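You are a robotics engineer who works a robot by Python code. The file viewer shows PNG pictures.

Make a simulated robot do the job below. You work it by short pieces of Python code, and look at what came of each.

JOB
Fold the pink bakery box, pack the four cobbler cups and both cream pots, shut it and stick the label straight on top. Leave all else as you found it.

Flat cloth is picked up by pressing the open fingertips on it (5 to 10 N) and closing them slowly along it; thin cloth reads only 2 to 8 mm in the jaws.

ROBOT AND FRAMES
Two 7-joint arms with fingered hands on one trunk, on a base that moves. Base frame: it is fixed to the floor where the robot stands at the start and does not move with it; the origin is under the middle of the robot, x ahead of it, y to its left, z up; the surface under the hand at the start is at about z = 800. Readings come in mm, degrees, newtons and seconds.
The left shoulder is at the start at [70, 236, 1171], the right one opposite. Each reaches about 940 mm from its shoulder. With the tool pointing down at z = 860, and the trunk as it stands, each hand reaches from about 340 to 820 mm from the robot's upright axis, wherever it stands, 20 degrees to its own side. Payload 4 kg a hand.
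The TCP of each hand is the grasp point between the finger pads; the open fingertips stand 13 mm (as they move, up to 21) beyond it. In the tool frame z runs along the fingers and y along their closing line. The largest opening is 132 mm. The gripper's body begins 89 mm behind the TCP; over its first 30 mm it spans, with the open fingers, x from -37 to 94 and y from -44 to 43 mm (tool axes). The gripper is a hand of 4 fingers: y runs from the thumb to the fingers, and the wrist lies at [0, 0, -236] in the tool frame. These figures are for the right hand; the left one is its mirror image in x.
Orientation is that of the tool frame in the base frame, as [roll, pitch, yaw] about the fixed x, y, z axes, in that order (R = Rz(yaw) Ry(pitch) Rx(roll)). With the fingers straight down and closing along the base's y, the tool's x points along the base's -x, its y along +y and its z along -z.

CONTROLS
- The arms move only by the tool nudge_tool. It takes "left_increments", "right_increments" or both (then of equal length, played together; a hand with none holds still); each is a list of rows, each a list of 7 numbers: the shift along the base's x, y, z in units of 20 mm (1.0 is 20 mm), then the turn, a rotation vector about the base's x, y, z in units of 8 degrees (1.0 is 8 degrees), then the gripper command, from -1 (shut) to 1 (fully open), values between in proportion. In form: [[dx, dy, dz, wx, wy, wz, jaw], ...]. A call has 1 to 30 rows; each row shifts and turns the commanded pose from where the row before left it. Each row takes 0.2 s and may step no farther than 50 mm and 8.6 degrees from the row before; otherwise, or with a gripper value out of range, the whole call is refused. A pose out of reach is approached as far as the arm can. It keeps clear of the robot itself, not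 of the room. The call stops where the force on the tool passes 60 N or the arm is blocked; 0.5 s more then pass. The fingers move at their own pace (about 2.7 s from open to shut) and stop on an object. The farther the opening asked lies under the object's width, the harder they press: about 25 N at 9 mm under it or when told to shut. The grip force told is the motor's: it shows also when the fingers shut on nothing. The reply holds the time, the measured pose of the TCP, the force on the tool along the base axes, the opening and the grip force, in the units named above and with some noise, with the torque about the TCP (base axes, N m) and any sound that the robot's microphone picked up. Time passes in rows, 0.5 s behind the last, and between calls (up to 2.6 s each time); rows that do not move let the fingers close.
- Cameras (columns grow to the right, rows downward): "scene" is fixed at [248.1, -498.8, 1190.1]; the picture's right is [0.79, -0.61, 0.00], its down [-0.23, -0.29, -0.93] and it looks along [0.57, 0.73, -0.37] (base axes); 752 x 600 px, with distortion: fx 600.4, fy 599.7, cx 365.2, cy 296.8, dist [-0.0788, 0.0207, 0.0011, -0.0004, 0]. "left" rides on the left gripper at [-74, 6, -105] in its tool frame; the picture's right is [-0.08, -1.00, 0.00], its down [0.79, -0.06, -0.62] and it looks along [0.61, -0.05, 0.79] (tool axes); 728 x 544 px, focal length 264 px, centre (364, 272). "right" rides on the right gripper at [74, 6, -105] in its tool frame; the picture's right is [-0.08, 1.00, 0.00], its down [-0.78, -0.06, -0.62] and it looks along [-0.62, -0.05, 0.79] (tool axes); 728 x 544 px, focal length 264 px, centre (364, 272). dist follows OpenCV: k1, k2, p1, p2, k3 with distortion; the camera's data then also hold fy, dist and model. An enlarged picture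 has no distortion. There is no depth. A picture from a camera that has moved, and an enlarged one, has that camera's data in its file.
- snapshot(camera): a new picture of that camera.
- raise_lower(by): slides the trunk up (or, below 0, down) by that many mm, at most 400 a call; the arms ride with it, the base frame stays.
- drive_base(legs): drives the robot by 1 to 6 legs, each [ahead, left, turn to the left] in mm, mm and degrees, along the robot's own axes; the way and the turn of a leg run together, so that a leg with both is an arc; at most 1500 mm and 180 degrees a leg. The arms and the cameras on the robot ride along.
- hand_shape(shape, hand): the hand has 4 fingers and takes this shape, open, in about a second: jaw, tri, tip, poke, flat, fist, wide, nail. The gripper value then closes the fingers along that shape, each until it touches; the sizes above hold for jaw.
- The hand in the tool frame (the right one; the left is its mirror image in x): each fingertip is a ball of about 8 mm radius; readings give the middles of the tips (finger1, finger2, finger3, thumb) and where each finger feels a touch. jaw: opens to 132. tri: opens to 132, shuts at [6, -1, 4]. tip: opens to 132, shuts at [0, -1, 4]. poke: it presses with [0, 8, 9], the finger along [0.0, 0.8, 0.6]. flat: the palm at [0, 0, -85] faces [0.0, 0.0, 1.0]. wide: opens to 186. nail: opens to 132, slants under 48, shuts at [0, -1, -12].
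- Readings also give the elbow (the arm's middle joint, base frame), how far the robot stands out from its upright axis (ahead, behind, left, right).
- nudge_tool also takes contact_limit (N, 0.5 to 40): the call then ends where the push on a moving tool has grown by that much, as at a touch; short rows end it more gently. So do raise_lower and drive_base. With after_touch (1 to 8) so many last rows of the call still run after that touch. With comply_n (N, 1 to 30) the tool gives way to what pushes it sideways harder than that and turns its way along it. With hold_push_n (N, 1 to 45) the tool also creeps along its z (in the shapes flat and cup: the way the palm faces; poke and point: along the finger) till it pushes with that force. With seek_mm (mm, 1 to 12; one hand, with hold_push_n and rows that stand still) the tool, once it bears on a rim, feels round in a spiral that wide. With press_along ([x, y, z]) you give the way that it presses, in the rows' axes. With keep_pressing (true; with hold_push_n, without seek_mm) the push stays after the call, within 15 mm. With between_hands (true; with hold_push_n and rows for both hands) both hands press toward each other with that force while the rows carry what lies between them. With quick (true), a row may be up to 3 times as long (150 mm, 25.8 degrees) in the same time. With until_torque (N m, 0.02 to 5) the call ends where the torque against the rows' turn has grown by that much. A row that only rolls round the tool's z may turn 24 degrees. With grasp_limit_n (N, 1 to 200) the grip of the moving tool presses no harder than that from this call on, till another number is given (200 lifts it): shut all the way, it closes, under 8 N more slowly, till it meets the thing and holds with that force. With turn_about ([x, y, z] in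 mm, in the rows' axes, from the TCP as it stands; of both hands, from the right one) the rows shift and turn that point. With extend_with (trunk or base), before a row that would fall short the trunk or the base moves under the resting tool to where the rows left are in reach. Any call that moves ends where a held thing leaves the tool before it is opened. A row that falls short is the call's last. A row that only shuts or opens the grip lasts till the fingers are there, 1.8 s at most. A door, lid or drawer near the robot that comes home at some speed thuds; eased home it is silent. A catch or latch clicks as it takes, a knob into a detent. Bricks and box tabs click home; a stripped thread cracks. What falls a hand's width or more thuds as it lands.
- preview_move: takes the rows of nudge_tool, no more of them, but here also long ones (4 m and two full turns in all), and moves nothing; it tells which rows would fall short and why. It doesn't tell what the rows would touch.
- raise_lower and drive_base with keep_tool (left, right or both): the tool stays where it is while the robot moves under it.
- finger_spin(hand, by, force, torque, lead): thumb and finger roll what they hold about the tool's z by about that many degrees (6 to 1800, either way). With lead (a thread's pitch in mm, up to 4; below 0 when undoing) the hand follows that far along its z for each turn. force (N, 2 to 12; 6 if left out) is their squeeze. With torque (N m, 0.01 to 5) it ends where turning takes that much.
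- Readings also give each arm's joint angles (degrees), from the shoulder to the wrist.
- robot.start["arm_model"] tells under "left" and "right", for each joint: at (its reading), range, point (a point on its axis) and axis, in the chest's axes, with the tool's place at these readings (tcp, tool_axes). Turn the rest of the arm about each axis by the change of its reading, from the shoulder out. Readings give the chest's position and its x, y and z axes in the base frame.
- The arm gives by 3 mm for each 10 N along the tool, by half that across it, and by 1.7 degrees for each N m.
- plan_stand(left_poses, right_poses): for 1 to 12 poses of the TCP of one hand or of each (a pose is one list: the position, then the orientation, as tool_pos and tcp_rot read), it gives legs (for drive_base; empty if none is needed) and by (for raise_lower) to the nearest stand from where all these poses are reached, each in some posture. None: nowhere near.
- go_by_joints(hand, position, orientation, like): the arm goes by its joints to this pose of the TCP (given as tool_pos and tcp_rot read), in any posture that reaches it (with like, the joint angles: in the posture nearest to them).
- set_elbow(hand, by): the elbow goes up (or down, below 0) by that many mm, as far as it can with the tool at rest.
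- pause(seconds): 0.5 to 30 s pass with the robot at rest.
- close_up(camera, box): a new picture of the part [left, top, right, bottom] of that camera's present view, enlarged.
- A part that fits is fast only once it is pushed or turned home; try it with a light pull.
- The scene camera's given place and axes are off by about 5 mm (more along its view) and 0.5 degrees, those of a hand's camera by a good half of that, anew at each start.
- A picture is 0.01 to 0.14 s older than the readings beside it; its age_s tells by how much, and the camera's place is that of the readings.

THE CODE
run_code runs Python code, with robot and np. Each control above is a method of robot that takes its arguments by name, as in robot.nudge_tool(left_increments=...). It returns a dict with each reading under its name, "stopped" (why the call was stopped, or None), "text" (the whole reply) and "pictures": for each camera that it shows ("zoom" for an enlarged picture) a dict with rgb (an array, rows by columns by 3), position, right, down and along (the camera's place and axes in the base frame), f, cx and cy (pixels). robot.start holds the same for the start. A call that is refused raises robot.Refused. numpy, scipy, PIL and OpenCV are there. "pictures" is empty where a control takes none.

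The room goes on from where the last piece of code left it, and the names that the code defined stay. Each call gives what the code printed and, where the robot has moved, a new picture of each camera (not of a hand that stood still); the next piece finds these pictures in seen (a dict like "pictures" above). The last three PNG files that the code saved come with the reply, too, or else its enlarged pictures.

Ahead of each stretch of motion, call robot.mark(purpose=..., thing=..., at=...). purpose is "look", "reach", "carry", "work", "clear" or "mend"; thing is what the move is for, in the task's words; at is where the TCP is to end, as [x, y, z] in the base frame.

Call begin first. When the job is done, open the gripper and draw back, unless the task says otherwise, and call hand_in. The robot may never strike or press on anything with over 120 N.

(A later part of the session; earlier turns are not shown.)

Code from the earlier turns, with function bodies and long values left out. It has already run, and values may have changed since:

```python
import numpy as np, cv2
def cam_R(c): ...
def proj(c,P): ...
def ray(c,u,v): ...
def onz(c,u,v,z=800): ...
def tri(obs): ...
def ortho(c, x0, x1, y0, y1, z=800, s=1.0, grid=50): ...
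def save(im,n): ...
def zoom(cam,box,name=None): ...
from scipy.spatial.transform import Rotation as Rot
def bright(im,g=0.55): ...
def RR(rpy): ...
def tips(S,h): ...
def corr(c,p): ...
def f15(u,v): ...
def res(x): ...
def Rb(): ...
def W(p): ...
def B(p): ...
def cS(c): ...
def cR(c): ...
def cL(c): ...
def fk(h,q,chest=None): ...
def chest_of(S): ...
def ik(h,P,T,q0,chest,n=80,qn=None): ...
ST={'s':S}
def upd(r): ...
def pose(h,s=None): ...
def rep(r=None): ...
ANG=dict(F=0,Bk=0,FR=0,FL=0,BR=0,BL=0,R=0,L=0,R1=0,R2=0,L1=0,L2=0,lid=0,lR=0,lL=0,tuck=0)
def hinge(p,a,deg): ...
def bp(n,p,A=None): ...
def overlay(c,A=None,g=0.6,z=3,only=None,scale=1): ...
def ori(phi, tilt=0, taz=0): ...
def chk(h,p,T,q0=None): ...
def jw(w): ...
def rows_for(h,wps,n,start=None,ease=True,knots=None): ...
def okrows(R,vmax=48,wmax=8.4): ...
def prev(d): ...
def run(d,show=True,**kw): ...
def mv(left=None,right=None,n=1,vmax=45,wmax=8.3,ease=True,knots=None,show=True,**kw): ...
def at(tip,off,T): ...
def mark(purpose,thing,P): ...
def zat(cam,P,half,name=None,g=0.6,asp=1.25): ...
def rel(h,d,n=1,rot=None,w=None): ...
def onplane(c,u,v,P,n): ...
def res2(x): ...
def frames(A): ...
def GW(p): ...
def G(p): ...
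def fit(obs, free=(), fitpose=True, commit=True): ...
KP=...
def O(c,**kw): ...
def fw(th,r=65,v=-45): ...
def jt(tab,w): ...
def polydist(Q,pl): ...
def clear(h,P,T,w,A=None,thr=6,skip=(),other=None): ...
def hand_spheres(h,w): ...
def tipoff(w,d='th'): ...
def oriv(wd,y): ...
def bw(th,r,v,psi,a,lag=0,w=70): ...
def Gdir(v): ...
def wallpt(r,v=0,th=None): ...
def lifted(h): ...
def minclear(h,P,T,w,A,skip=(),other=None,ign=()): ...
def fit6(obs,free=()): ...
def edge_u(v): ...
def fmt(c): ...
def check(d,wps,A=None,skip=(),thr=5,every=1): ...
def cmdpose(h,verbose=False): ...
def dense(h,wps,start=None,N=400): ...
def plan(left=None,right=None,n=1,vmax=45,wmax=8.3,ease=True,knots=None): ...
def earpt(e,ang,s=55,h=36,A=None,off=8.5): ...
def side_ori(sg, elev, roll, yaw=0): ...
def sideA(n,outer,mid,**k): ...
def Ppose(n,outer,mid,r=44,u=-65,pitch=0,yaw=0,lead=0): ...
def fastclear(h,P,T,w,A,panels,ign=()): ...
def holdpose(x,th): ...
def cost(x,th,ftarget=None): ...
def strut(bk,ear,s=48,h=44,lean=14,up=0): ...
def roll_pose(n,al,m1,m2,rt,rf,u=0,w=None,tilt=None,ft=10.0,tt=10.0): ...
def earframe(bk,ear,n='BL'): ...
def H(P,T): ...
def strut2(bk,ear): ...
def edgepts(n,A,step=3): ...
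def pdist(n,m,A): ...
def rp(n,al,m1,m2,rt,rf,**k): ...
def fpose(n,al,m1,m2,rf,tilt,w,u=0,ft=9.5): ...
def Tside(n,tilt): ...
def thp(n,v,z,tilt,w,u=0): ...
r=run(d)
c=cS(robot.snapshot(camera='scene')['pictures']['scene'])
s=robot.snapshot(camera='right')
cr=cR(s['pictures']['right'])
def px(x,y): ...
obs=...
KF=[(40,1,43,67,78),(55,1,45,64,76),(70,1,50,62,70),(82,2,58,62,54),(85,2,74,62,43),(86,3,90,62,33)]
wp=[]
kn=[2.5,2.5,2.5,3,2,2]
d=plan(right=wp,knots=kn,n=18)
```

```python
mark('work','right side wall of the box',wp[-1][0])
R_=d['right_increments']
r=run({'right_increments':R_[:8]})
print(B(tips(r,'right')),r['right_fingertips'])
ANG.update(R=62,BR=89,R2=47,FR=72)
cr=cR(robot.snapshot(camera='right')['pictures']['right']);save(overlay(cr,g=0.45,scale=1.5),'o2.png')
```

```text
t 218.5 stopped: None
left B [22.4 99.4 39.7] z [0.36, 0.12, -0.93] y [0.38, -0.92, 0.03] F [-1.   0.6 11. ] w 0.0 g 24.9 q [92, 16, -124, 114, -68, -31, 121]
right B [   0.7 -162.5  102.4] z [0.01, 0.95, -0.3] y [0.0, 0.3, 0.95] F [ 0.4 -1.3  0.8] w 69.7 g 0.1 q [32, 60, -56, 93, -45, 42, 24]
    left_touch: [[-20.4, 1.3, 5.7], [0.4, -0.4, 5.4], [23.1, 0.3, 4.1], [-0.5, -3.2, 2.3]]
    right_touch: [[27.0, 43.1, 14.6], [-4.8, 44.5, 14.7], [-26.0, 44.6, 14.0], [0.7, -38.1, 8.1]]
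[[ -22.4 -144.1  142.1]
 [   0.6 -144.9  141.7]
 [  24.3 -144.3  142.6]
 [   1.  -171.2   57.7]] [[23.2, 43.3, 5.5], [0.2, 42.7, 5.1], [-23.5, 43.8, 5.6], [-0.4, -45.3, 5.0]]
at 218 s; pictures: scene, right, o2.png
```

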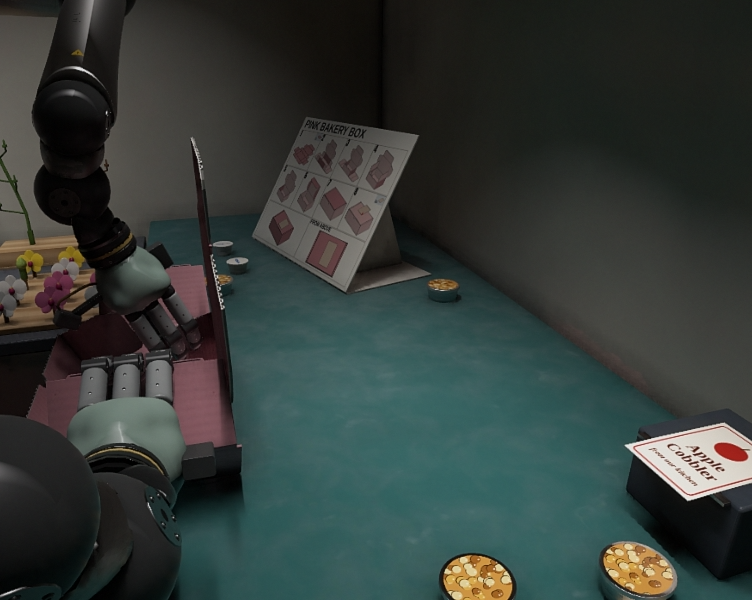

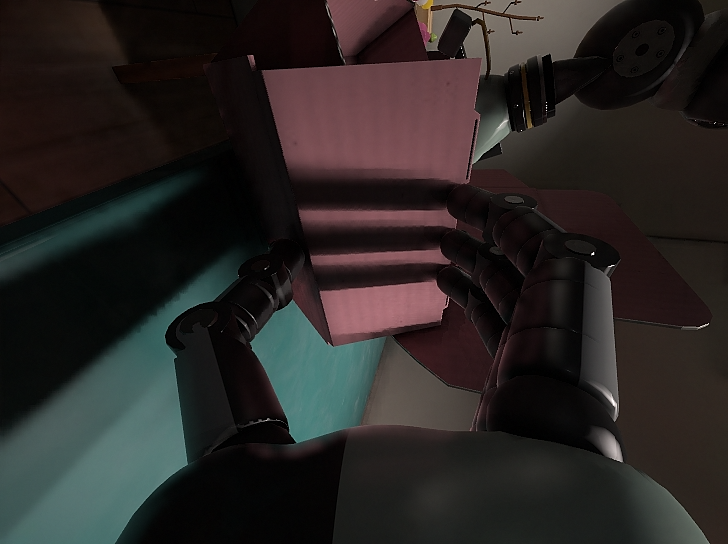

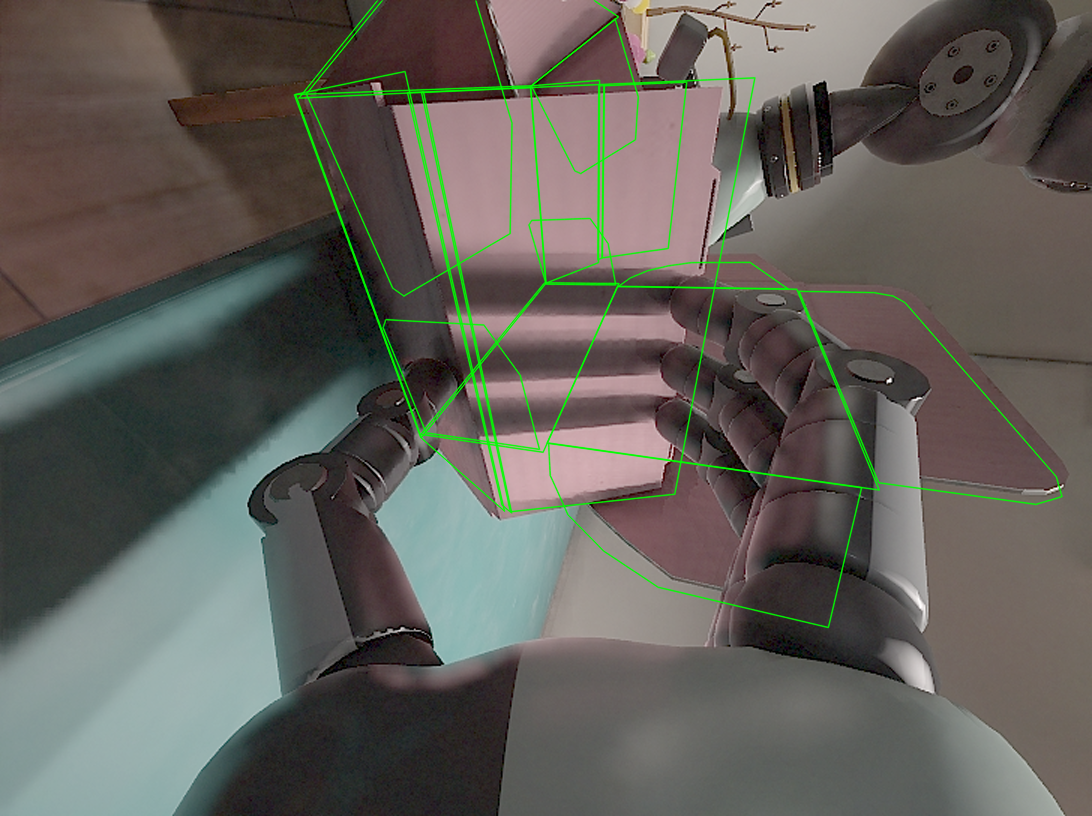

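```python
from scipy.optimize import brentq
def solve_side(n,th,f,m1=2,off=9.5):
    sg=1 if n=='L' else -1
    x,zz=sg*th[1]-122.3,th[2]-2
    al=np.degrees(np.arctan2(zz,x)+np.arcsin((off+0.5)/np.hypot(x,zz)));rt=np.sqrt(x*x+zz*zz-(off+.5)**2)
    def g(m):
        M=frames(dict(ANG,**{n:al,n+'1':m1,n+'2':m}))[n+'2'];q=(f-M[:3,3])@M[:3,:3];return q[2]-1.5+off,sg*q[1]-206.5
    ms=np.arange(0,200,0.5);v=[g(m) for m in ms];ok=[(abs(a),m,b) for m,(a,b) in zip(ms,v) if b>0];_,m,rf=min(ok)
    return 'al %.0f rt %.0f mid %.0f abs %.0f rf %.0f'%(al,rt,m+m1,al+m+m1,rf)
tp=B(tips(ST['s'],'right'));print(solve_side('R',tp[3],tp[1]))
def wpose(n,al,m1,m2,rf,w,tt=9.5,ft=9.5):
    # pose with fixed opening w: finger at rf, thumb wherever it meets the outer wall
    def e(rt): return roll_pose(n,al,m1,m2,rt,rf,tt=tt,ft=ft)[2]-w
    rt=brentq(e,15,90);P,T,w_,A=roll_pose(n,al,m1,m2,rt,rf,tt=tt,ft=ft);return (P,T,w_),rt,A
wp=[]
for al,m1,m2,rf in [(70,2,56,64),(81,2,60,61),(86,2,73,60),(87,3,89,60)]:
    p,rt,A=wpose('R',al,m1,m2,rf,70);wp.append(p);y=Rb().T@p[1][:,1]
    print(al,m1+m2,B(p[0]),'rt %.0f tilt %.0f'%(rt,np.degrees(np.arctan2(y[2],y[1]))),fmt(clear('right',*p,A,thr=12,skip=('FR','BR','R2','R'),other=('left',*pose('left'),0))))
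kn=[2.5,2.5,2,2]
d=plan(right=wp,knots=kn,n=11)
for row in d['right_increments']: row[6]=jw(68)
prev(d)
for P,T in rows_for('right',wp,len(d['right_increments']),knots=kn)[1]: print(solve_side('R',B(P+T@tipoff(70)),B(P+T@tipoff(70,'f'))))
```

```text
al 56 rt 73 mid 60 abs 116 rf 73
70 58 [   0.  -139.4   99.5] rt 61 tilt 68 {'R1': [(9.8, 'thtip'), (10.8, 'thdist')]}
81 62 [   0.  -119.6   96.2] rt 57 tilt 57 {}
86 75 [   0.  -107.3   87. ] rt 51 tilt 46 {'lR': [(10.1, 'block')]}
87 92 [  -0.  -102.2   72.8] rt 40 tilt 40 {'lR': [(8.6, 'block')]}
11 rows: every row is in reach
right fingertips at the last pose, as now bent (base frame): [[372.0, 55.0, 896.0], [394.0, 47.0, 896.0], [415.0, 39.0, 896.0], [370.0, -17.0, 841.0]]
al 57 rt 72 mid 62 abs 120 rf 72
al 62 rt 68 mid 62 abs 123 rf 69
al 68 rt 63 mid 60 abs 128 rf 66
al 73 rt 60 mid 60 abs 133 rf 63
al 77 rt 58 mid 62 abs 139 rf 62
al 81 rt 57 mid 63 abs 144 rf 61
al 84 rt 54 mid 68 abs 152 rf 61
al 86 rt 51 mid 75 abs 161 rf 60
al 87 rt 46 mid 82 abs 169 rf 60
al 87 rt 42 mid 89 abs 176 rf 60
al 87 rt 40 mid 93 abs 180 rf 61
at 218 s; pictures: scene
```

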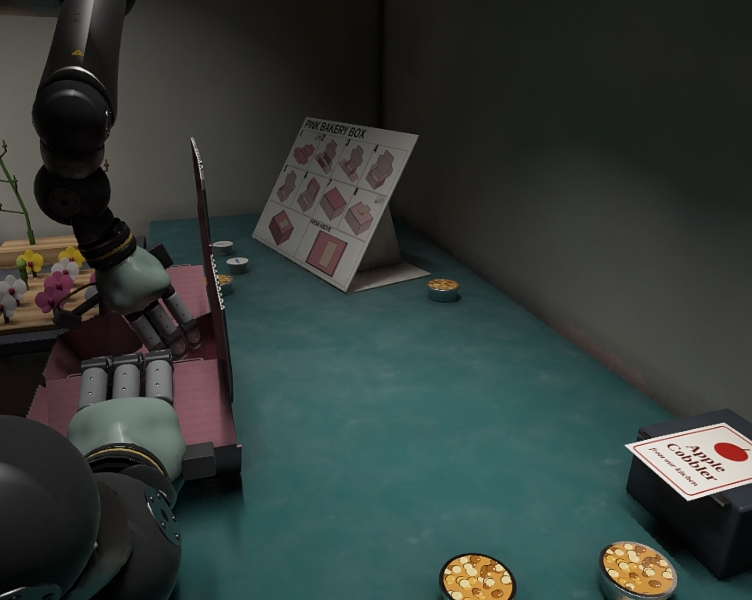

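```python
r=run(d)
tp=B(tips(r,'right'));print(tp,r['right_fingertips'],solve_side('R',tp[3],tp[1]))
ANG.update(R=87,BR=90,R1=3,R2=89,FR=90,F=78)
cr=cR(robot.snapshot(camera='right')['pictures']['right']);save(overlay(cr,g=0.45,scale=1.5),'o2.png')
c=cS(robot.snapshot(camera='scene')['pictures']['scene']);save(overlay(c,scale=2)[200:1100,0:900],'o.png')
```

```text
t 221.2 stopped: None
left B [22.6 99.6 39.9] z [0.36, 0.12, -0.92] y [0.39, -0.92, 0.03] F [ 2.3  2.4 11.6] w 0.1 g 25.7 q [92, 16, -124, 113, -68, -31, 121]
right B [   1.3 -103.7   81.4] z [-0.0, 0.66, -0.75] y [-0.02, 0.75, 0.66] F [-2.  -8.5 16.7] w 69.4 g 0.1 q [46, 51, -61, 107, -61, 3, 40]
    left_touch: [[-20.6, 1.1, 4.8], [0.6, 0.0, 5.8], [22.6, -0.8, 3.6], [-0.6, -2.6, 3.3]]
    right_touch: [[25.0, 47.0, 14.1], [0.9, 46.3, 14.0], [-20.5, 45.7, 13.1], -]
[[ -22.5  -66.   108.1]
 [   1.1  -66.6  107.3]
 [  23.8  -66.7  108.2]
 [   1.6 -133.7   51. ]] [[23.1, 46.3, 5.1], [-0.5, 44.9, 5.2], [-23.2, 45.1, 4.5], [0.4, -42.6, 2.8]] al 88 rt 49 mid 81 abs 169 rf 61
at 222 s; pictures: scene, right, o2.png, o.png
```

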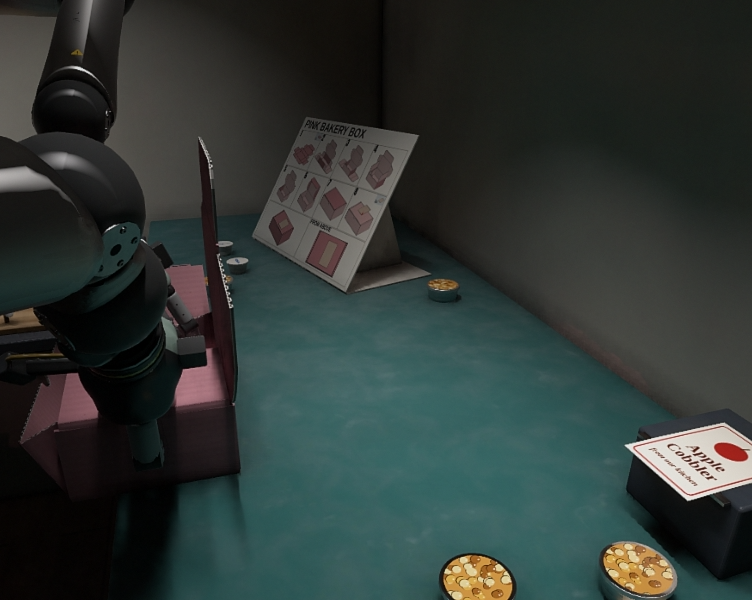

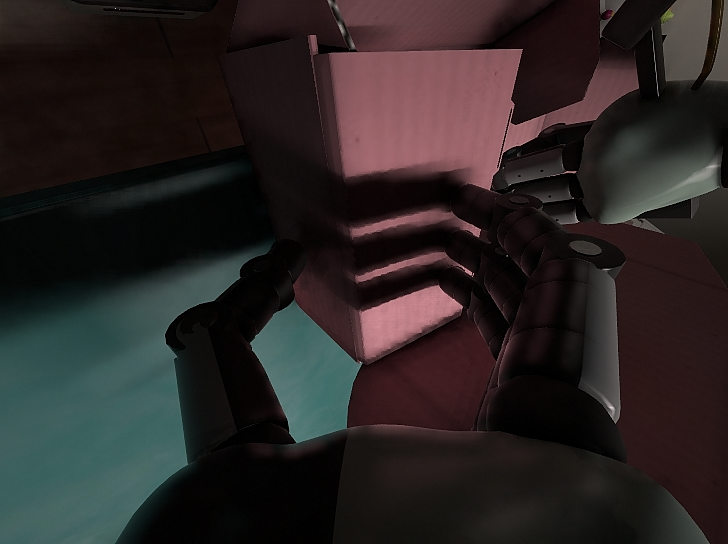

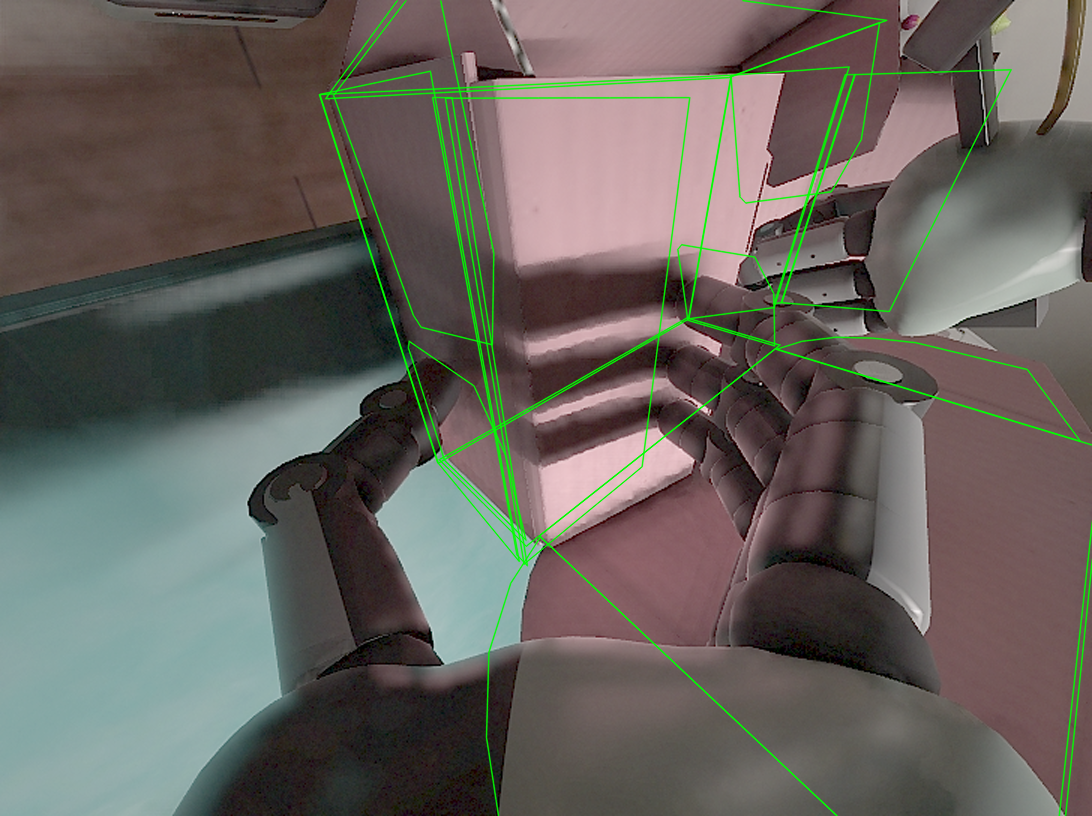

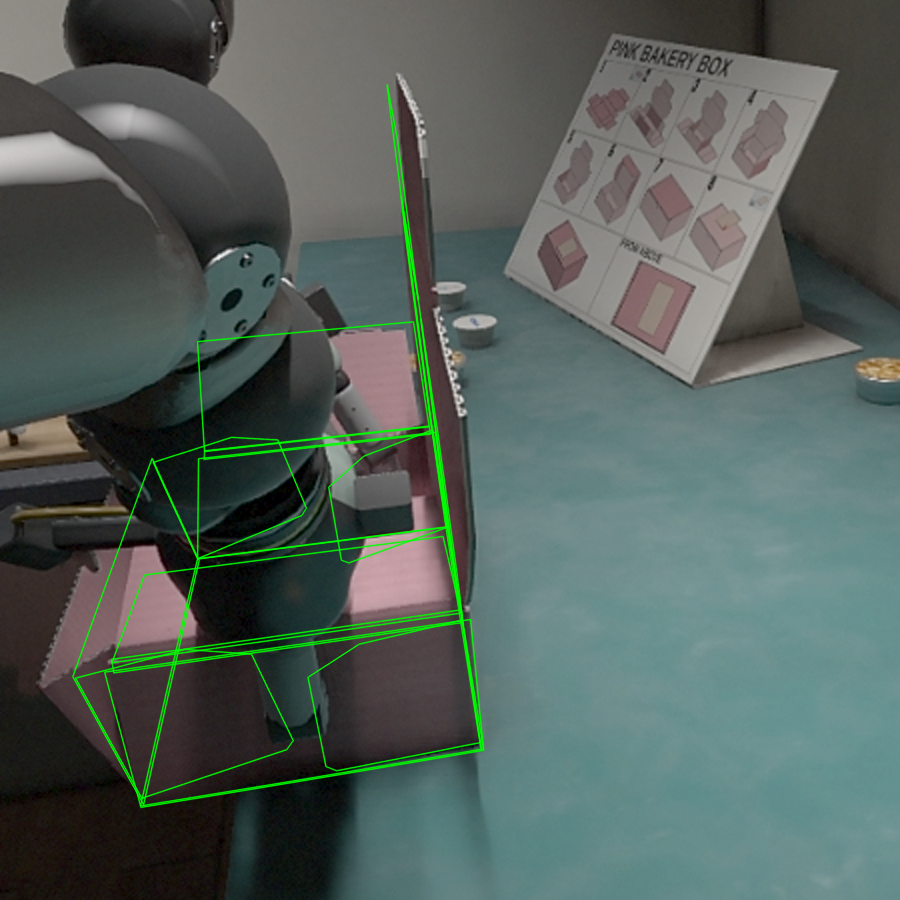

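```python
z2=cR(zoom('right',[215,0,415,150]));save(bright(z2['rgb'],0.4),'z2.png')
z=zat('scene',W([-70,-115,60]),70,'z1.png',g=0.45)
z3=cR(zoom('right',[310,270,510,420]));save(bright(z3['rgb'],0.45),'z3.png')
print(ST['s']['right_torque'])
```

```text
[0.86, -0.36, 0.08]
at 222 s; pictures: z2.png, z1.png, z3.png
```

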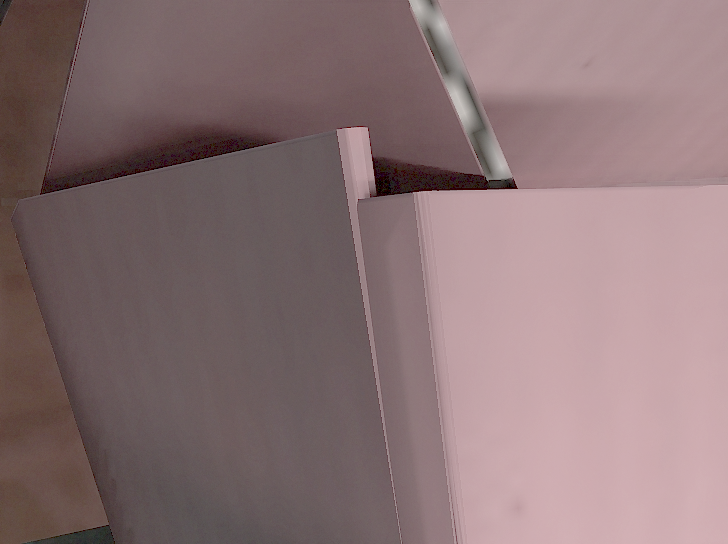

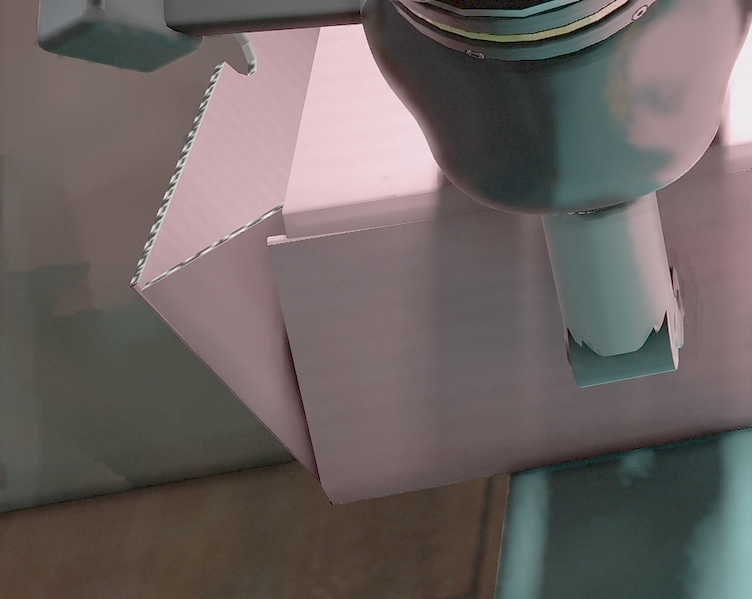

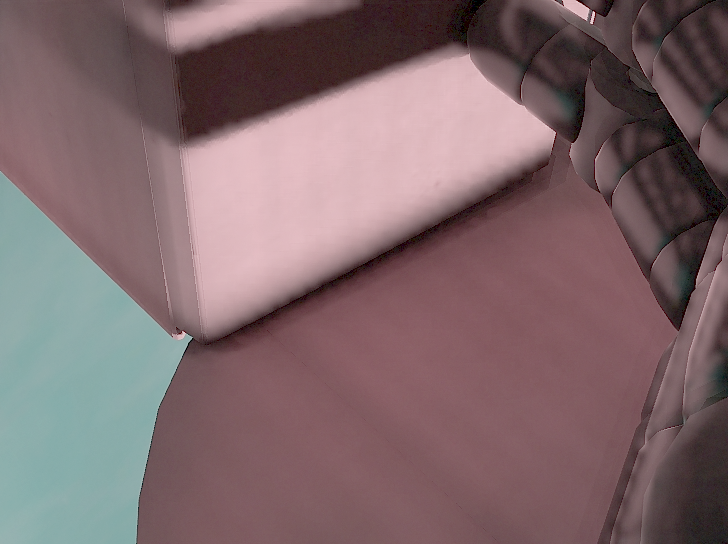

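```python
cr=cR(seen['right']) if 'right' in seen else cr
ANG.update(R=90,R1=5,R2=75,F=66,FR=100,Bk=90.5)
obs=O(z,fwR=(135,286),outRF=(267,237))+[(z,'R',(-80,-201,0),268,245),(z,'base',(-80,-124,1),332,503)]
obs+=O(z2,outRF=(369,127))+[(z2,'R',(-80,-201,0),336,129),(z2,'R2',(-76.1,-207,0),419,192),(cr,'R2',(-72.8,-282.6,0),522,49)]
obs+=[(z3,'R2',(72.8,-282.6,0),551,168),(z3,'R2',(76.1,-207,0),203,342),(c,'base',(80,-124,1),241,472.5)]
fit(obs,free=('R','R1','R2','F'),fitpose=True,commit=True)
for ear in (96,100,104):
    A=dict(ANG,FR=ear);e=W(bp('FR',[(-154.3,-120,1.5),(-150.8,-168,1.5)],A));L_=np.linspace(e[0],e[1],60)
    uv=proj(z2,L_);i=np.argmin(abs(uv[:,1]-180));uv2=proj(z,L_);j=np.argmin(abs(uv2[:,0]-280))
    M=frames(A)['R2'];q=(bp('FR',KP['eFR2'][1],A)-M[:3,3])@M[:3,:3]
    print(ear,uv[i],uv2[j],'corner',bp('FR',KP['eFR2'][1],A),'rf %.1f gap %.1f'%(-q[1]-206.5,q[2]-3))
save(overlay(z2,g=0.4),'z2.png');save(overlay(z,g=0.45),'z1.png')
```

```text
centre(table frame) [-207.8  -20. ] yaw -19.8 {'R': 90.3, 'R1': -2.6, 'R2': 77.0, 'F': 66.8} res [0.9 1.4 2.2 2.9 1.4 1.3 0.8 0.7 0.2 1.  1.8]
96 [425.5 180.8] [278.4 218.7] corner [ -63.2 -112.9   86.2] rf 8.9 gap 1.4
100 [446.7 175.2] [278.8 214. ] corner [ -63.7 -109.5   86. ] rf 12.1 gap 2.5
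104 [471.1 178.7] [278.6 209.7] corner [ -64.4 -106.2   85.7] rf 15.2 gap 3.7
at 222 s; pictures: z2.png, z1.png
```

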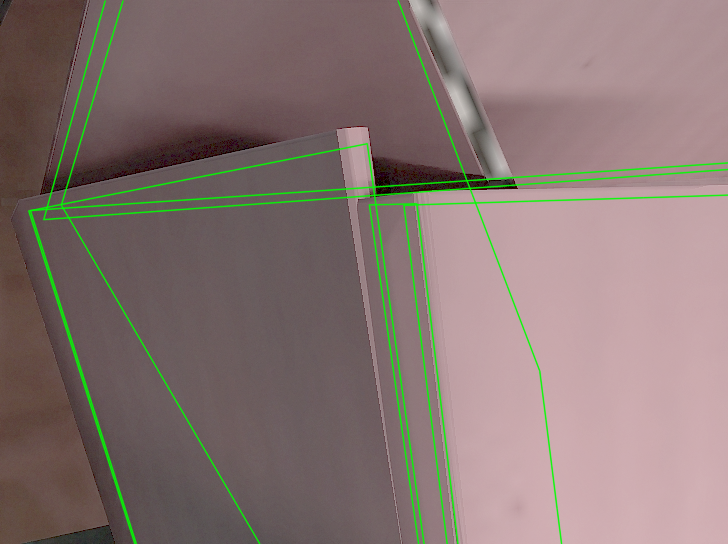

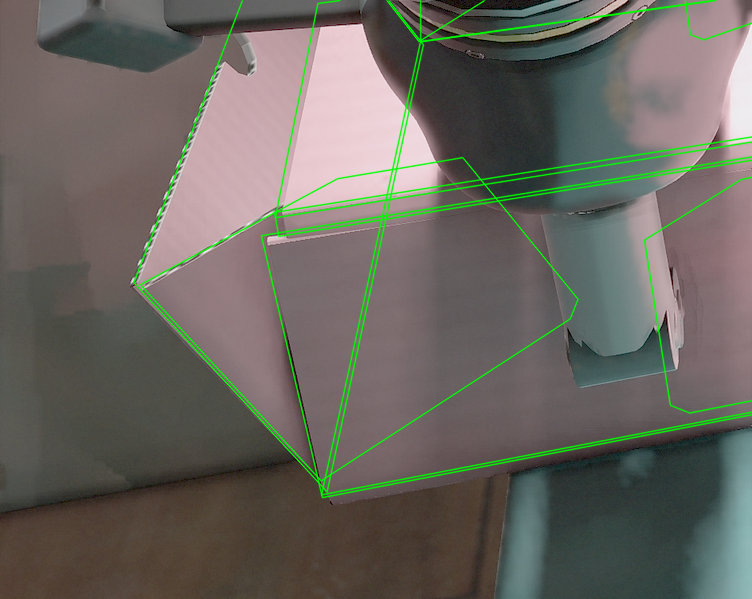

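```python
def ray(c,u,v):
    return (onz(c,u,v,0)-c['position'])/np.linalg.norm(onz(c,u,v,0)-c['position']) if False else (lambda d:d/np.linalg.norm(d))(c['along']+c['right']*(u-c['cx'])/c['f']+c['down']*(v-c['cy'])/c['f'])
def line3(ca,a0,a1,cb,b0,b1):
    n=np.cross(ray(ca,*a0),ray(ca,*a1));out=[]
    for b in(b0,b1):
        d_=ray(cb,*b);t=(ca['position']-cb['position'])@n/(d_@n);out.append(cb['position']+t*d_)
    return B(np.array(out))
z4=cR(zoom('right',[290,0,400,82]));save(bright(z4['rgb'],0.4),'z4.png')
z5=zat('scene',W([-80,-112,80]),32,'z5.png',g=0.45)
e=line3(z2,(423,0),(500,180),z,(143,287),(281,207));print('ear edge',e)
w_=line3(z2,(417,192),(728,185),z,(284,207),(318,27));print('inner front edge',w_)
dl=(e[1]-e[0])/np.linalg.norm(e[1]-e[0]);print(dl,'corner',e[0]+dl*48)
cl=cL(robot.snapshot(camera='left')['pictures']['left']);save(overlay(cl,g=0.45,scale=1.5),'o3.png')
```

```text
ear edge [[-109.  -115.3   68.3]
 [ -78.  -106.7   79.3]]
inner front edge [[ -76.7 -109.2   80.6]
 [ -73.9  -49.3   98.6]]
[0.9 0.3 0.3] corner [ -65.2 -103.2   83.8]
at 222 s; pictures: z4.png, z5.png, o3.png
```

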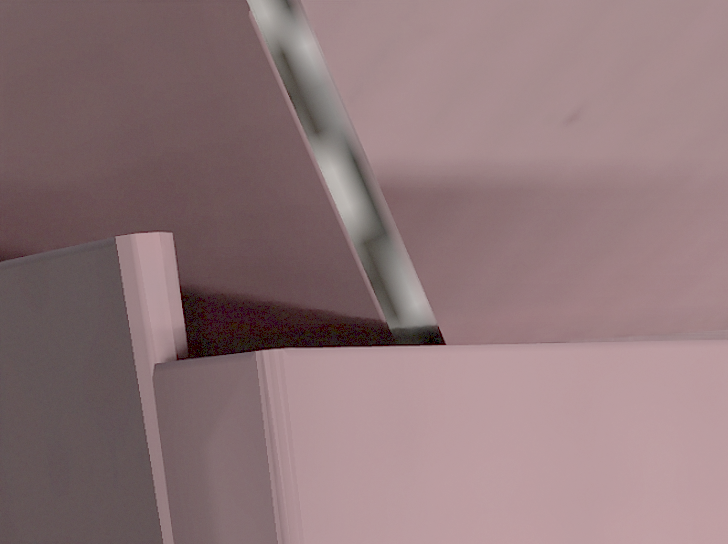

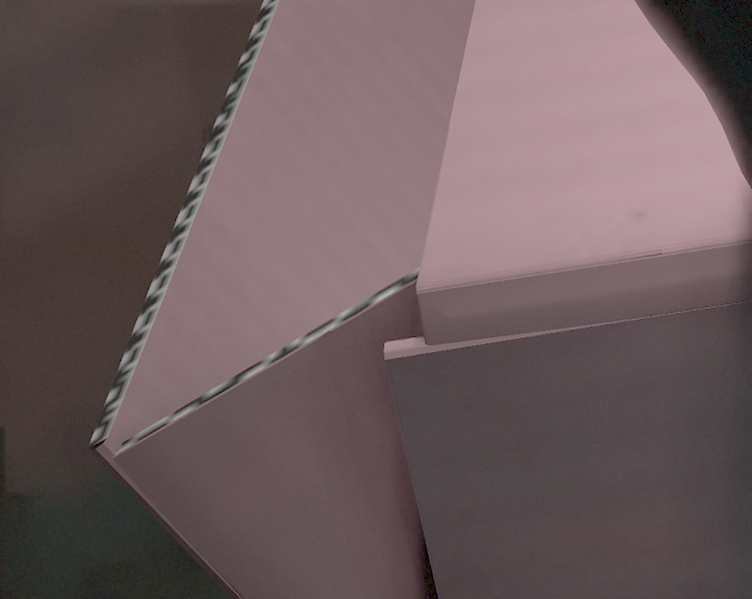

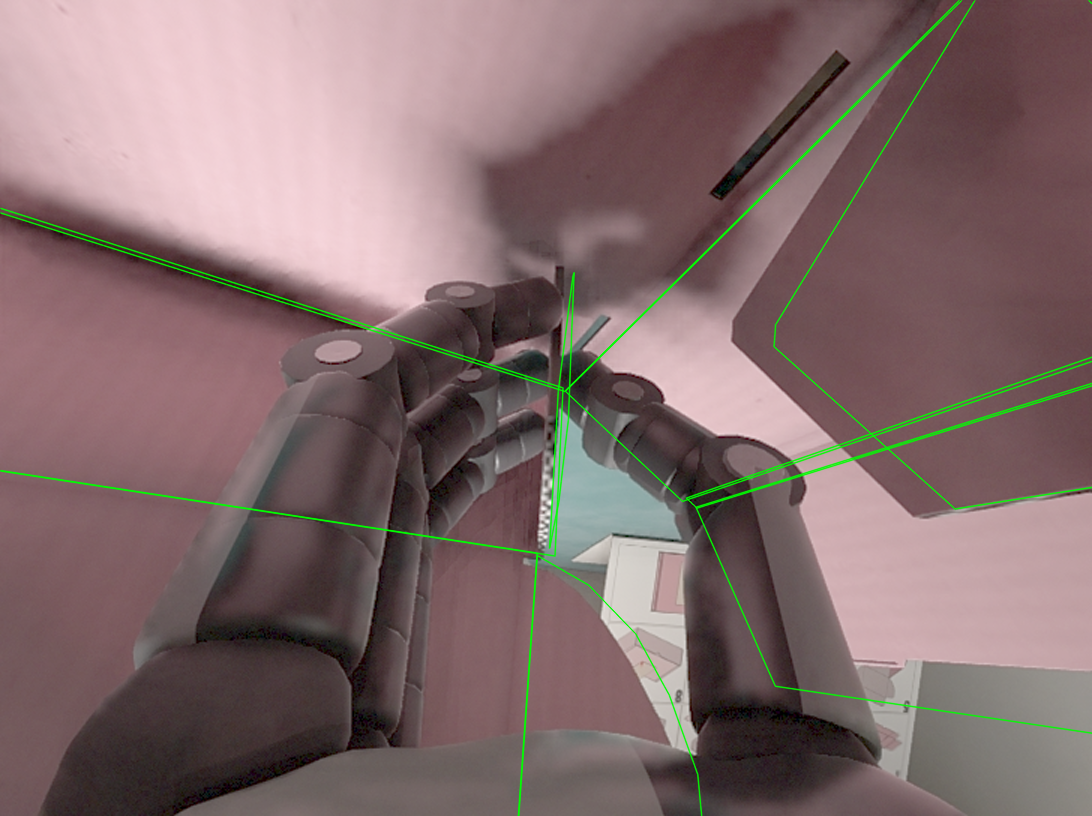

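```python
for k in KP:
    if k[0]=='s': print(k,KP[k])
q=lambda x,y:((x+.5)/1.5-.5,(y+.5)/1.5-.5)
for p in [(711,191),(721,200),(851,62),(837,50),(603,314),(611,319)]: print(p,B(onz(cl,*q(*p),803)))
```

```text
s1a ('base', (-58.2, -113.2, 3))
s1b ('base', (-25.7, -113.5, 3))
s2a ('base', (25, -113.5, 3))
s2b ('base', (57.9, -113.5, 3))
s4a ('base', (25, 118.6, 3))
s4b ('base', (57.6, 118.4, 3))
s3a ('base', (-58.2, 118.6, 3))
s3b ('base', (-25.7, 118.6, 3))
s1c ('base', (-58.3, -117.8, 3))
s2c ('base', (57.6, -117.9, 3))
(711, 191) [-25.5 109.1   3. ]
(721, 200) [-24.9 113.2   3. ]
(851, 62) [-57.8 113.7   3. ]
(837, 50) [-57.7 109.4   3. ]
(603, 314) [ 26.5 109.3   3. ]
(611, 319) [ 27.3 113.2   3. ]
at 222 s; pictures: none, as the robot has not moved
```

```python
obs+=O(cl,s3b=q(721,200),s3a=q(851,62),s4a=q(611,319))*2
fit(obs,free=('R','R1','R2','F'),fitpose=True,commit=True)
ANG.update(FR=105);rep()
tp=B(tips(ST['s'],'right'));print(tp)
print(B(cmdpose('right',True)[0]))
n_,C_,R__=hand_spheres('right',69)
for nm in sorted(set(n_)):
    i=[k for k,x in enumerate(n_) if x==nm];print(nm,len(i),C_[i].min(0),C_[i].max(0),R__[i].max())
```

```text
centre(table frame) [-207.3  -25. ] yaw -20.1 {'R': 93.9, 'R1': -3.2, 'R2': 73.9, 'F': 68.3} res [1.  1.5 2.4 5.5 1.3 1.1 0.7 0.9 0.5 0.8 3.1 0.4 0.6 1.3 0.4 0.6 1.3]
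t 221.2 stopped: None
left B [28.2 97.2 39.9] z [0.36, 0.11, -0.92] y [0.37, -0.93, 0.03] F [ 2.3  2.3 11.6] w 0.1 g 25.7 q [92, 16, -124, 113, -68, -31, 121]
right B [   3.2 -105.6   81.4] z [0.01, 0.66, -0.75] y [-0.0, 0.75, 0.66] F [-2.1 -8.4 16.7] w 69.4 g 0.1 q [46, 51, -61, 107, -61, 3, 40]
    left_touch: [[-20.6, 1.1, 4.8], [0.6, 0.0, 5.8], [22.6, -0.8, 3.6], [-0.6, -2.6, 3.3]]
    right_touch: [[25.0, 47.0, 14.1], [0.9, 46.3, 14.0], [-20.5, 45.7, 13.1], -]
[[ -20.   -67.5  108.1]
 [   3.6  -68.6  107.3]
 [  26.3  -69.   108.2]
 [   2.8 -135.6   51. ]]
right cmd-meas [-1.1  1.4 -9.3] rot extra [0.1 0.2 0.1] rot model [-1.5  0.6 -0.1]
[   2.  -104.2   72.1]
block 6 [ -54.    0. -132.] [ -42.    0. -112.] 11.0
cam 4 [  48.    6. -140.] [  81.    6. -113.] 17.0
f1dist 3 [ 23.   44.3 -14. ] [23.  49.6  0.5] 9.5
f1mid 5 [ 23.   49.6 -45.9] [ 23.   53.3 -14. ] 10.0
f1prox 7 [ 23.  29. -88.] [ 23.   53.3 -45.9] 11.0
f1tip 1 [23.  42.5  5.3] [23.  42.5  5.3] 8.3
f2dist 3 [  0.   44.3 -14. ] [ 0.  49.6  0.5] 9.5
f2mid 5 [  0.   49.6 -45.9] [  0.   53.3 -14. ] 10.0
f2prox 7 [  0.  29. -88.] [  0.   53.3 -45.9] 11.0
f2tip 1 [ 0.  42.5  5.3] [ 0.  42.5  5.3] 8.3
f3dist 3 [-23.   44.3 -14. ] [-23.   49.6   0.5] 9.5
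f3mid 5 [-23.   49.6 -45.9] [-23.   53.3 -14. ] 10.0
f3prox 7 [-23.  29. -88.] [-23.   53.3 -45.9] 11.0
f3tip 1 [-23.   42.5   5.3] [-23.   42.5   5.3] 8.3
neck 1 [   0.    0. -195.] [   0.    0. -195.] 32.0
palm 10 [ -15.  -21. -135.] [  15.   21. -112.] 40.0
ring 1 [   0.    0. -165.] [   0.    0. -165.] 35.0
thdist 3 [  0.  -50.9 -15. ] [  0.  -46.1  -0.7] 10.5
thmid 5 [  0.  -60.8 -45.9] [  0.  -50.9 -15. ] 11.0
thprox 7 [  0.  -60.8 -82. ] [  0.  -34.  -45.9] 12.0
thtip 1 [  0.  -44.5   4. ] [  0.  -44.5   4. ] 8.3
wrist 1 [   0.    0. -240.] [   0.    0. -240.] 45.0
at 222 s; pictures: scene
```

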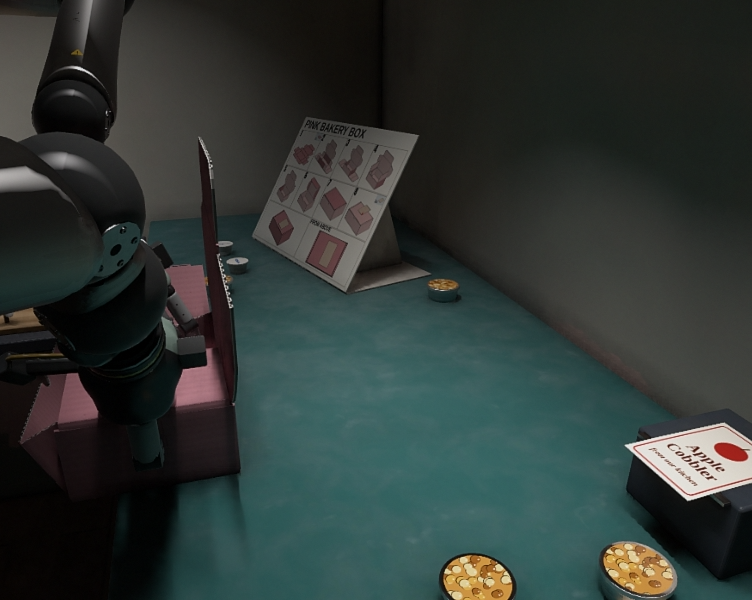

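```python
ANG.update(R=92,R1=0,R2=71,F=66.5,FR=103)
T0=Tside('R',41.5);print((Rb().T@T0).round(2))
FT=np.array([0,43,5.2]);TT=np.array([0,-45,4.0])
def face(A,n='R'):
    M=frames(A)[n+'2'];return M[:3,3],M[:3,:3]
def swing(psi,u,rf,A=None,elev=None,off=9.5):
    A=A or ANG;o,R=face(A);nrm=-R[:,2];e=-R[:,1]
    f=bp('R2',[u,-(206.5+rf),1.5-off],A)
    el=np.radians(25 if elev is None else elev)
    e2=Rot.from_rotvec(nrm*np.radians(psi)).apply(e);y=e2*np.cos(el)+nrm*np.sin(el);zz=e2*np.sin(el)-nrm*np.cos(el)
    T=Rb()@np.c_[np.cross(y,zz),y,zz]
    return W(f)-T@FT,T
def minclear(P,T,w,A,skip=('R2',)):
    c=clear('right',P,T,w,A,thr=30,skip=skip,other=('left',*pose('left'),0))
    return min([(v[0][0],k,v[0][1]) for k,v in c.items()])
P,T=swing(0,3,58);print(B(P),B(P+T@FT),B(P+T@TT))
for psi in (0,-15,-25,-35,-45,-55,-65,-75,-85):
    best=[]
    for u in range(-64,1,4):
        for rf in (58,54,50,46,42,38):
            P,T=swing(psi,u,rf);m=minclear(P,T,70,ANG)
            th=B(P+T@TT)
            if m[0]>=5 and (th[1]<-125 or th[0]<-100): best.append((abs(u)*0.5+abs(rf-58),u,rf,m,th.round(0)))
    print(psi,sorted(best,key=lambda x:x[0])[:1], [b[1:3] for b in best if b[1]==-56][:1])
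```

```text
[[-1.  -0.  -0. ]
 [ 0.   0.8  0.7]
 [ 0.   0.7 -0.8]]
[   3.  -102.3   87.8] [  3.  -66.8 112.7] [   3.  -133.    54.7]
0 [(4.0, 0, 54, (6.0, 'R', np.str_('thtip')), array([  -0., -137.,   54.]))] [(-56, 54)]
-15 [(8.0, 0, 50, (7.2, 'R', np.str_('thtip')), array([ -21., -138.,   53.]))] [(-56, 50)]
-25 [(12.0, 0, 46, (6.5, 'R', np.str_('thtip')), array([ -34., -137.,   53.]))] [(-56, 50)]
-35 [(20.0, 0, 38, (7.4, 'R', np.str_('thtip')), array([ -46., -138.,   53.]))] [(-56, 42)]
-45 [(48.0, -64, 42, (6.4, 'F', np.str_('thtip')), array([-121., -126.,   57.]))] []
-55 [(30.0, -60, 58, (6.7, 'F', np.str_('thtip')), array([-126., -100.,   65.]))] [(-56, 38)]
-65 [(28.0, -56, 58, (8.4, 'F', np.str_('thtip')), array([-129.,  -89.,   68.]))] [(-56, 58)]
-75 [(26.0, -52, 58, (8.8, 'F', np.str_('thtip')), array([-130.,  -76.,   72.]))] [(-56, 58)]
-85 [(24.0, -48, 58, (7.9, 'F', np.str_('thtip')), array([-128.,  -63.,   76.]))] [(-56, 58)]
at 222 s; pictures: none, as the robot has not moved
```

```python
def setw(w):
    global FT,TT
    FT=tipoff(w,'f');TT=tipoff(w)
for w,el in [(70,29),(80,28),(80,32),(90,28)]:
    setw(w);print('w',w,'el',el)
    for psi in (-15,-30,-38,-45,-52,-60,-70):
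        best=[]
        for u in range(-64,1,4):
            for rf in (62,58,54,50,46,42,38):
                P,T=swing(psi,u,rf,elev=el);th=B(P+T@TT)
                if psi<-33 and th[0]>-95: continue
                m=minclear(P,T,w,ANG)
                if m[0]>=5 and (th[1]<-125 or th[0]<-100): best.append((abs(u)*0.5+abs(rf-58),u,rf,m[0],m[1],str(m[2]),th.round(0)))
        print(' ',psi,sorted(best,key=lambda x:x[0])[:1])
```

```text
w 70 el 29
  -15 [(12.0, 0, 46, 6.8, 'R', 'thtip', array([ -20., -138.,   48.]))]
  -30 [(20.0, 0, 38, 7.0, 'R', 'thtip', array([ -39., -138.,   47.]))]
  -38 [(52.0, -64, 38, 6.6, 'F', 'thtip', array([-112., -132.,   49.]))]
  -45 [(48.0, -64, 42, 5.6, 'F', 'thtip', array([-119., -122.,   52.]))]
  -52 [(32.0, -64, 58, 8.4, 'F', 'thtip', array([-125., -100.,   59.]))]
  -60 [(28.0, -56, 58, 5.5, 'F', 'thtip', array([-123.,  -92.,   62.]))]
  -70 [(26.0, -52, 58, 5.7, 'F', 'thtip', array([-125.,  -80.,   65.]))]
w 80 el 28
  -15 [(4.0, 0, 54, 6.8, 'R', 'thtip', array([ -23., -138.,   44.]))]
  -30 [(12.0, 0, 46, 6.2, 'R', 'thtip', array([ -44., -137.,   44.]))]
  -38 [(32.0, -64, 58, 5.2, 'F', 'thtip', array([-118., -119.,   50.]))]
  -45 [(30.0, -60, 58, 8.0, 'F', 'thtip', array([-122., -113.,   52.]))]
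  -52 [(26.0, -52, 58, 6.2, 'F', 'thtip', array([-121., -105.,   54.]))]
  -60 [(24.0, -48, 58, 7.6, 'F', 'thtip', array([-123.,  -95.,   57.]))]
  -70 [(22.0, -44, 58, 8.2, 'F', 'thtip', array([-126.,  -82.,   61.]))]
w 80 el 32
  -15 [(8.0, 0, 50, 5.6, 'R', 'thtip', array([ -22., -137.,   38.]))]
  -30 [(16.0, 0, 42, 5.3, 'R', 'thtip', array([ -42., -137.,   38.]))]
  -38 [(32.0, -64, 58, 5.3, 'F', 'thtip', array([-116., -115.,   45.]))]
  -45 [(30.0, -60, 58, 7.9, 'F', 'thtip', array([-119., -109.,   47.]))]
  -52 [(26.0, -52, 58, 5.8, 'F', 'thtip', array([-118., -101.,   49.]))]
  -60 [(24.0, -48, 58, 7.0, 'F', 'thtip', array([-121.,  -92.,   52.]))]
  -70 [(22.0, -44, 58, 7.5, 'F', 'thtip', array([-123.,  -79.,   56.]))]
w 90 el 28
  -15 [(0.0, 0, 58, 9.6, 'R', 'thtip', array([ -25., -141.,   38.]))]
  -30 [(8.0, 0, 50, 8.1, 'R', 'thtip', array([ -48., -139.,   39.]))]
  -38 [(28.0, -56, 58, 6.2, 'F', 'thtip', array([-115., -125.,   43.]))]
  -45 [(24.0, -48, 58, 5.3, 'F', 'thtip', array([-116., -117.,   45.]))]
  -52 [(22.0, -44, 58, 7.7, 'F', 'thtip', array([-120., -109.,   48.]))]
  -60 [(18.0, -36, 58, 5.9, 'F', 'thtip', array([-119.,  -98.,   51.]))]
  -70 [(16.0, -32, 58, 7.0, 'F', 'thtip', array([-122.,  -84.,   56.]))]
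at 222 s; pictures: none, as the robot has not moved
```

```python
setw(84)
KS=[(-2,0,58),(-15,-24,55),(-28,-47,52),(-40,-56,54),(-52,-51,58),(-64,-44,58)]
wp=[(*swing(*k,elev=28),84) for k in KS]
kn=[3,2.5,2.5,2,2,2]
d=plan(right=wp,knots=kn,n=15)
for row in d['right_increments']: row[6]=jw(84)
prev(d)
for P,T in rows_for('right',wp,len(d['right_increments']),knots=kn)[1]:
    print(B(P+T@FT),B(P+T@TT),minclear(P,T,84,ANG),clear('right',P,T,84,ANG,thr=80,other=('left',*pose('left'),0)).get('hand',[None])[0])
```

```text
15 rows: every row is in reach
right fingertips at the last pose, as now bent (base frame): [[344.0, 86.0, 916.0], [345.0, 64.0, 910.0], [348.0, 42.0, 904.0], [272.0, 68.0, 863.0]]
[  2.3 -63.1 102.6] [   1.7 -141.3   37. ] (9.9, 'R', np.str_('thtip')) (73.0, np.str_('f2tip'))
[  2.1 -64.3 107.1] [   0.7 -140.8   39.6] (9.5, 'R', np.str_('thtip')) (74.1, np.str_('f1tip'))
[  1.1 -65.8 111.2] [  -1.4 -140.2   41.5] (9.0, 'R', np.str_('thtip')) (74.4, np.str_('f1tip'))
[ -0.4 -67.1 112.6] [  -6.3 -139.9   41.4] (8.7, 'R', np.str_('thtip')) (74.6, np.str_('f1tip'))
[-10.2 -68.3 112.3] [ -24.8 -140.2   41.3] (9.0, 'R', np.str_('thtip')) (74.5, np.str_('f1tip'))
[-23.4 -69.6 111.8] [ -46.3 -139.8   41.4] (8.6, 'R', np.str_('thtip')) (73.8, np.str_('f1tip'))
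[-33.7 -70.7 111.5] [ -64.8 -138.5   41.8] (7.2, 'R', np.str_('thtip')) (70.6, np.str_('f1tip'))
[-43.5 -72.  111.1] [ -82.5 -136.5   42.4] (5.5, 'R', np.str_('thtip')) (68.3, np.str_('f1tip'))
[-50.7 -72.8 110.8] [ -98.  -133.1   43.5] (4.1, 'FR', np.str_('thtip')) (66.5, np.str_('f1tip'))
[-56.  -71.2 111.3] [-111.4 -126.2   45.6] (3.0, 'F', np.str_('thtip')) (62.7, np.str_('f1tip'))
[-54.5 -69.4 111.9] [-117.4 -118.2   48. ] (5.7, 'F', np.str_('thtip')) (59.3, np.str_('f1tip'))
[-51.9 -67.2 112.6] [-121.5 -109.    50.8] (8.3, 'F', np.str_('thtip')) (56.0, np.str_('f1tip'))
[-48.6 -66.4 112.8] [-124.2 -100.6   53.4] (9.7, 'F', np.str_('thtip')) (54.7, np.str_('f1tip'))
[-45.6 -66.5 112.8] [-125.3  -94.2   55.4] (9.9, 'F', np.str_('thtip')) (54.8, np.str_('f1tip'))
[-44.  -66.8 112.7] [-125.5  -91.1   56.3] (9.7, 'F', np.str_('thtip')) (55.3, np.str_('f1tip'))
at 222 s; pictures: scene
```

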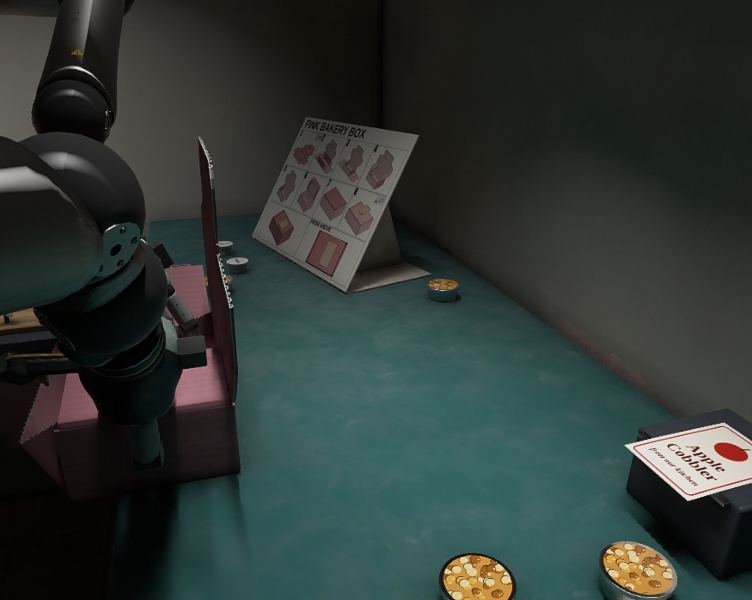

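```python
wp=[(*swing(*k,elev=29,off=11.5),84) for k in [(-2,0,58),(-15,-24,55),(-28,-48,51),(-40,-57,53),(-52,-52,58),(-64,-43,58)]]
d=plan(right=wp,knots=kn,n=15)
for row in d['right_increments']: row[6]=jw(84)
mark('mend','front wall of the box',wp[-1][0])
r=run(d)
tp=B(tips(r,'right'));print(tp,r['right_fingertips'])
ANG.update(R2=69)
cr=cR(robot.snapshot(camera='right')['pictures']['right']);save(overlay(cr,g=0.45,scale=1.5),'o2.png')
c=cS(robot.snapshot(camera='scene')['pictures']['scene']);save(overlay(c,scale=2)[200:1100,0:900],'o.png')
```

```text
t 225.9 stopped: None
left B [28.1 97.5 39.8] z [0.36, 0.11, -0.93] y [0.37, -0.93, 0.03] F [ 0.3  1.3 11.9] w 0.0 g 25.1 q [92, 16, -124, 113, -68, -31, 121]
right B [-84.1 -80.3  90.9] z [0.43, 0.46, -0.77] y [0.79, 0.22, 0.57] F [0.1 0.4 1. ] w 83.3 g 0.0 q [24, 57, -60, 140, -40, -48, 101]
    left_touch: [[-21.3, 0.5, 5.3], [0.0, -0.2, 4.7], [22.5, -0.9, 4.3], [-0.4, -3.3, 3.0]]
    right_touch: [[21.6, 46.6, 11.5], -, -, -]
[[ -51.7  -47.3  122.9]
 [ -42.   -67.   115.5]
 [ -32.4  -87.3  109.1]
 [-123.4  -90.6   59.1]] [[22.9, 51.2, 4.6], [-0.3, 50.3, 5.4], [-23.6, 49.7, 5.2], [-0.3, -51.5, 2.8]]
at 226 s; pictures: scene, right, o2.png, o.png
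```

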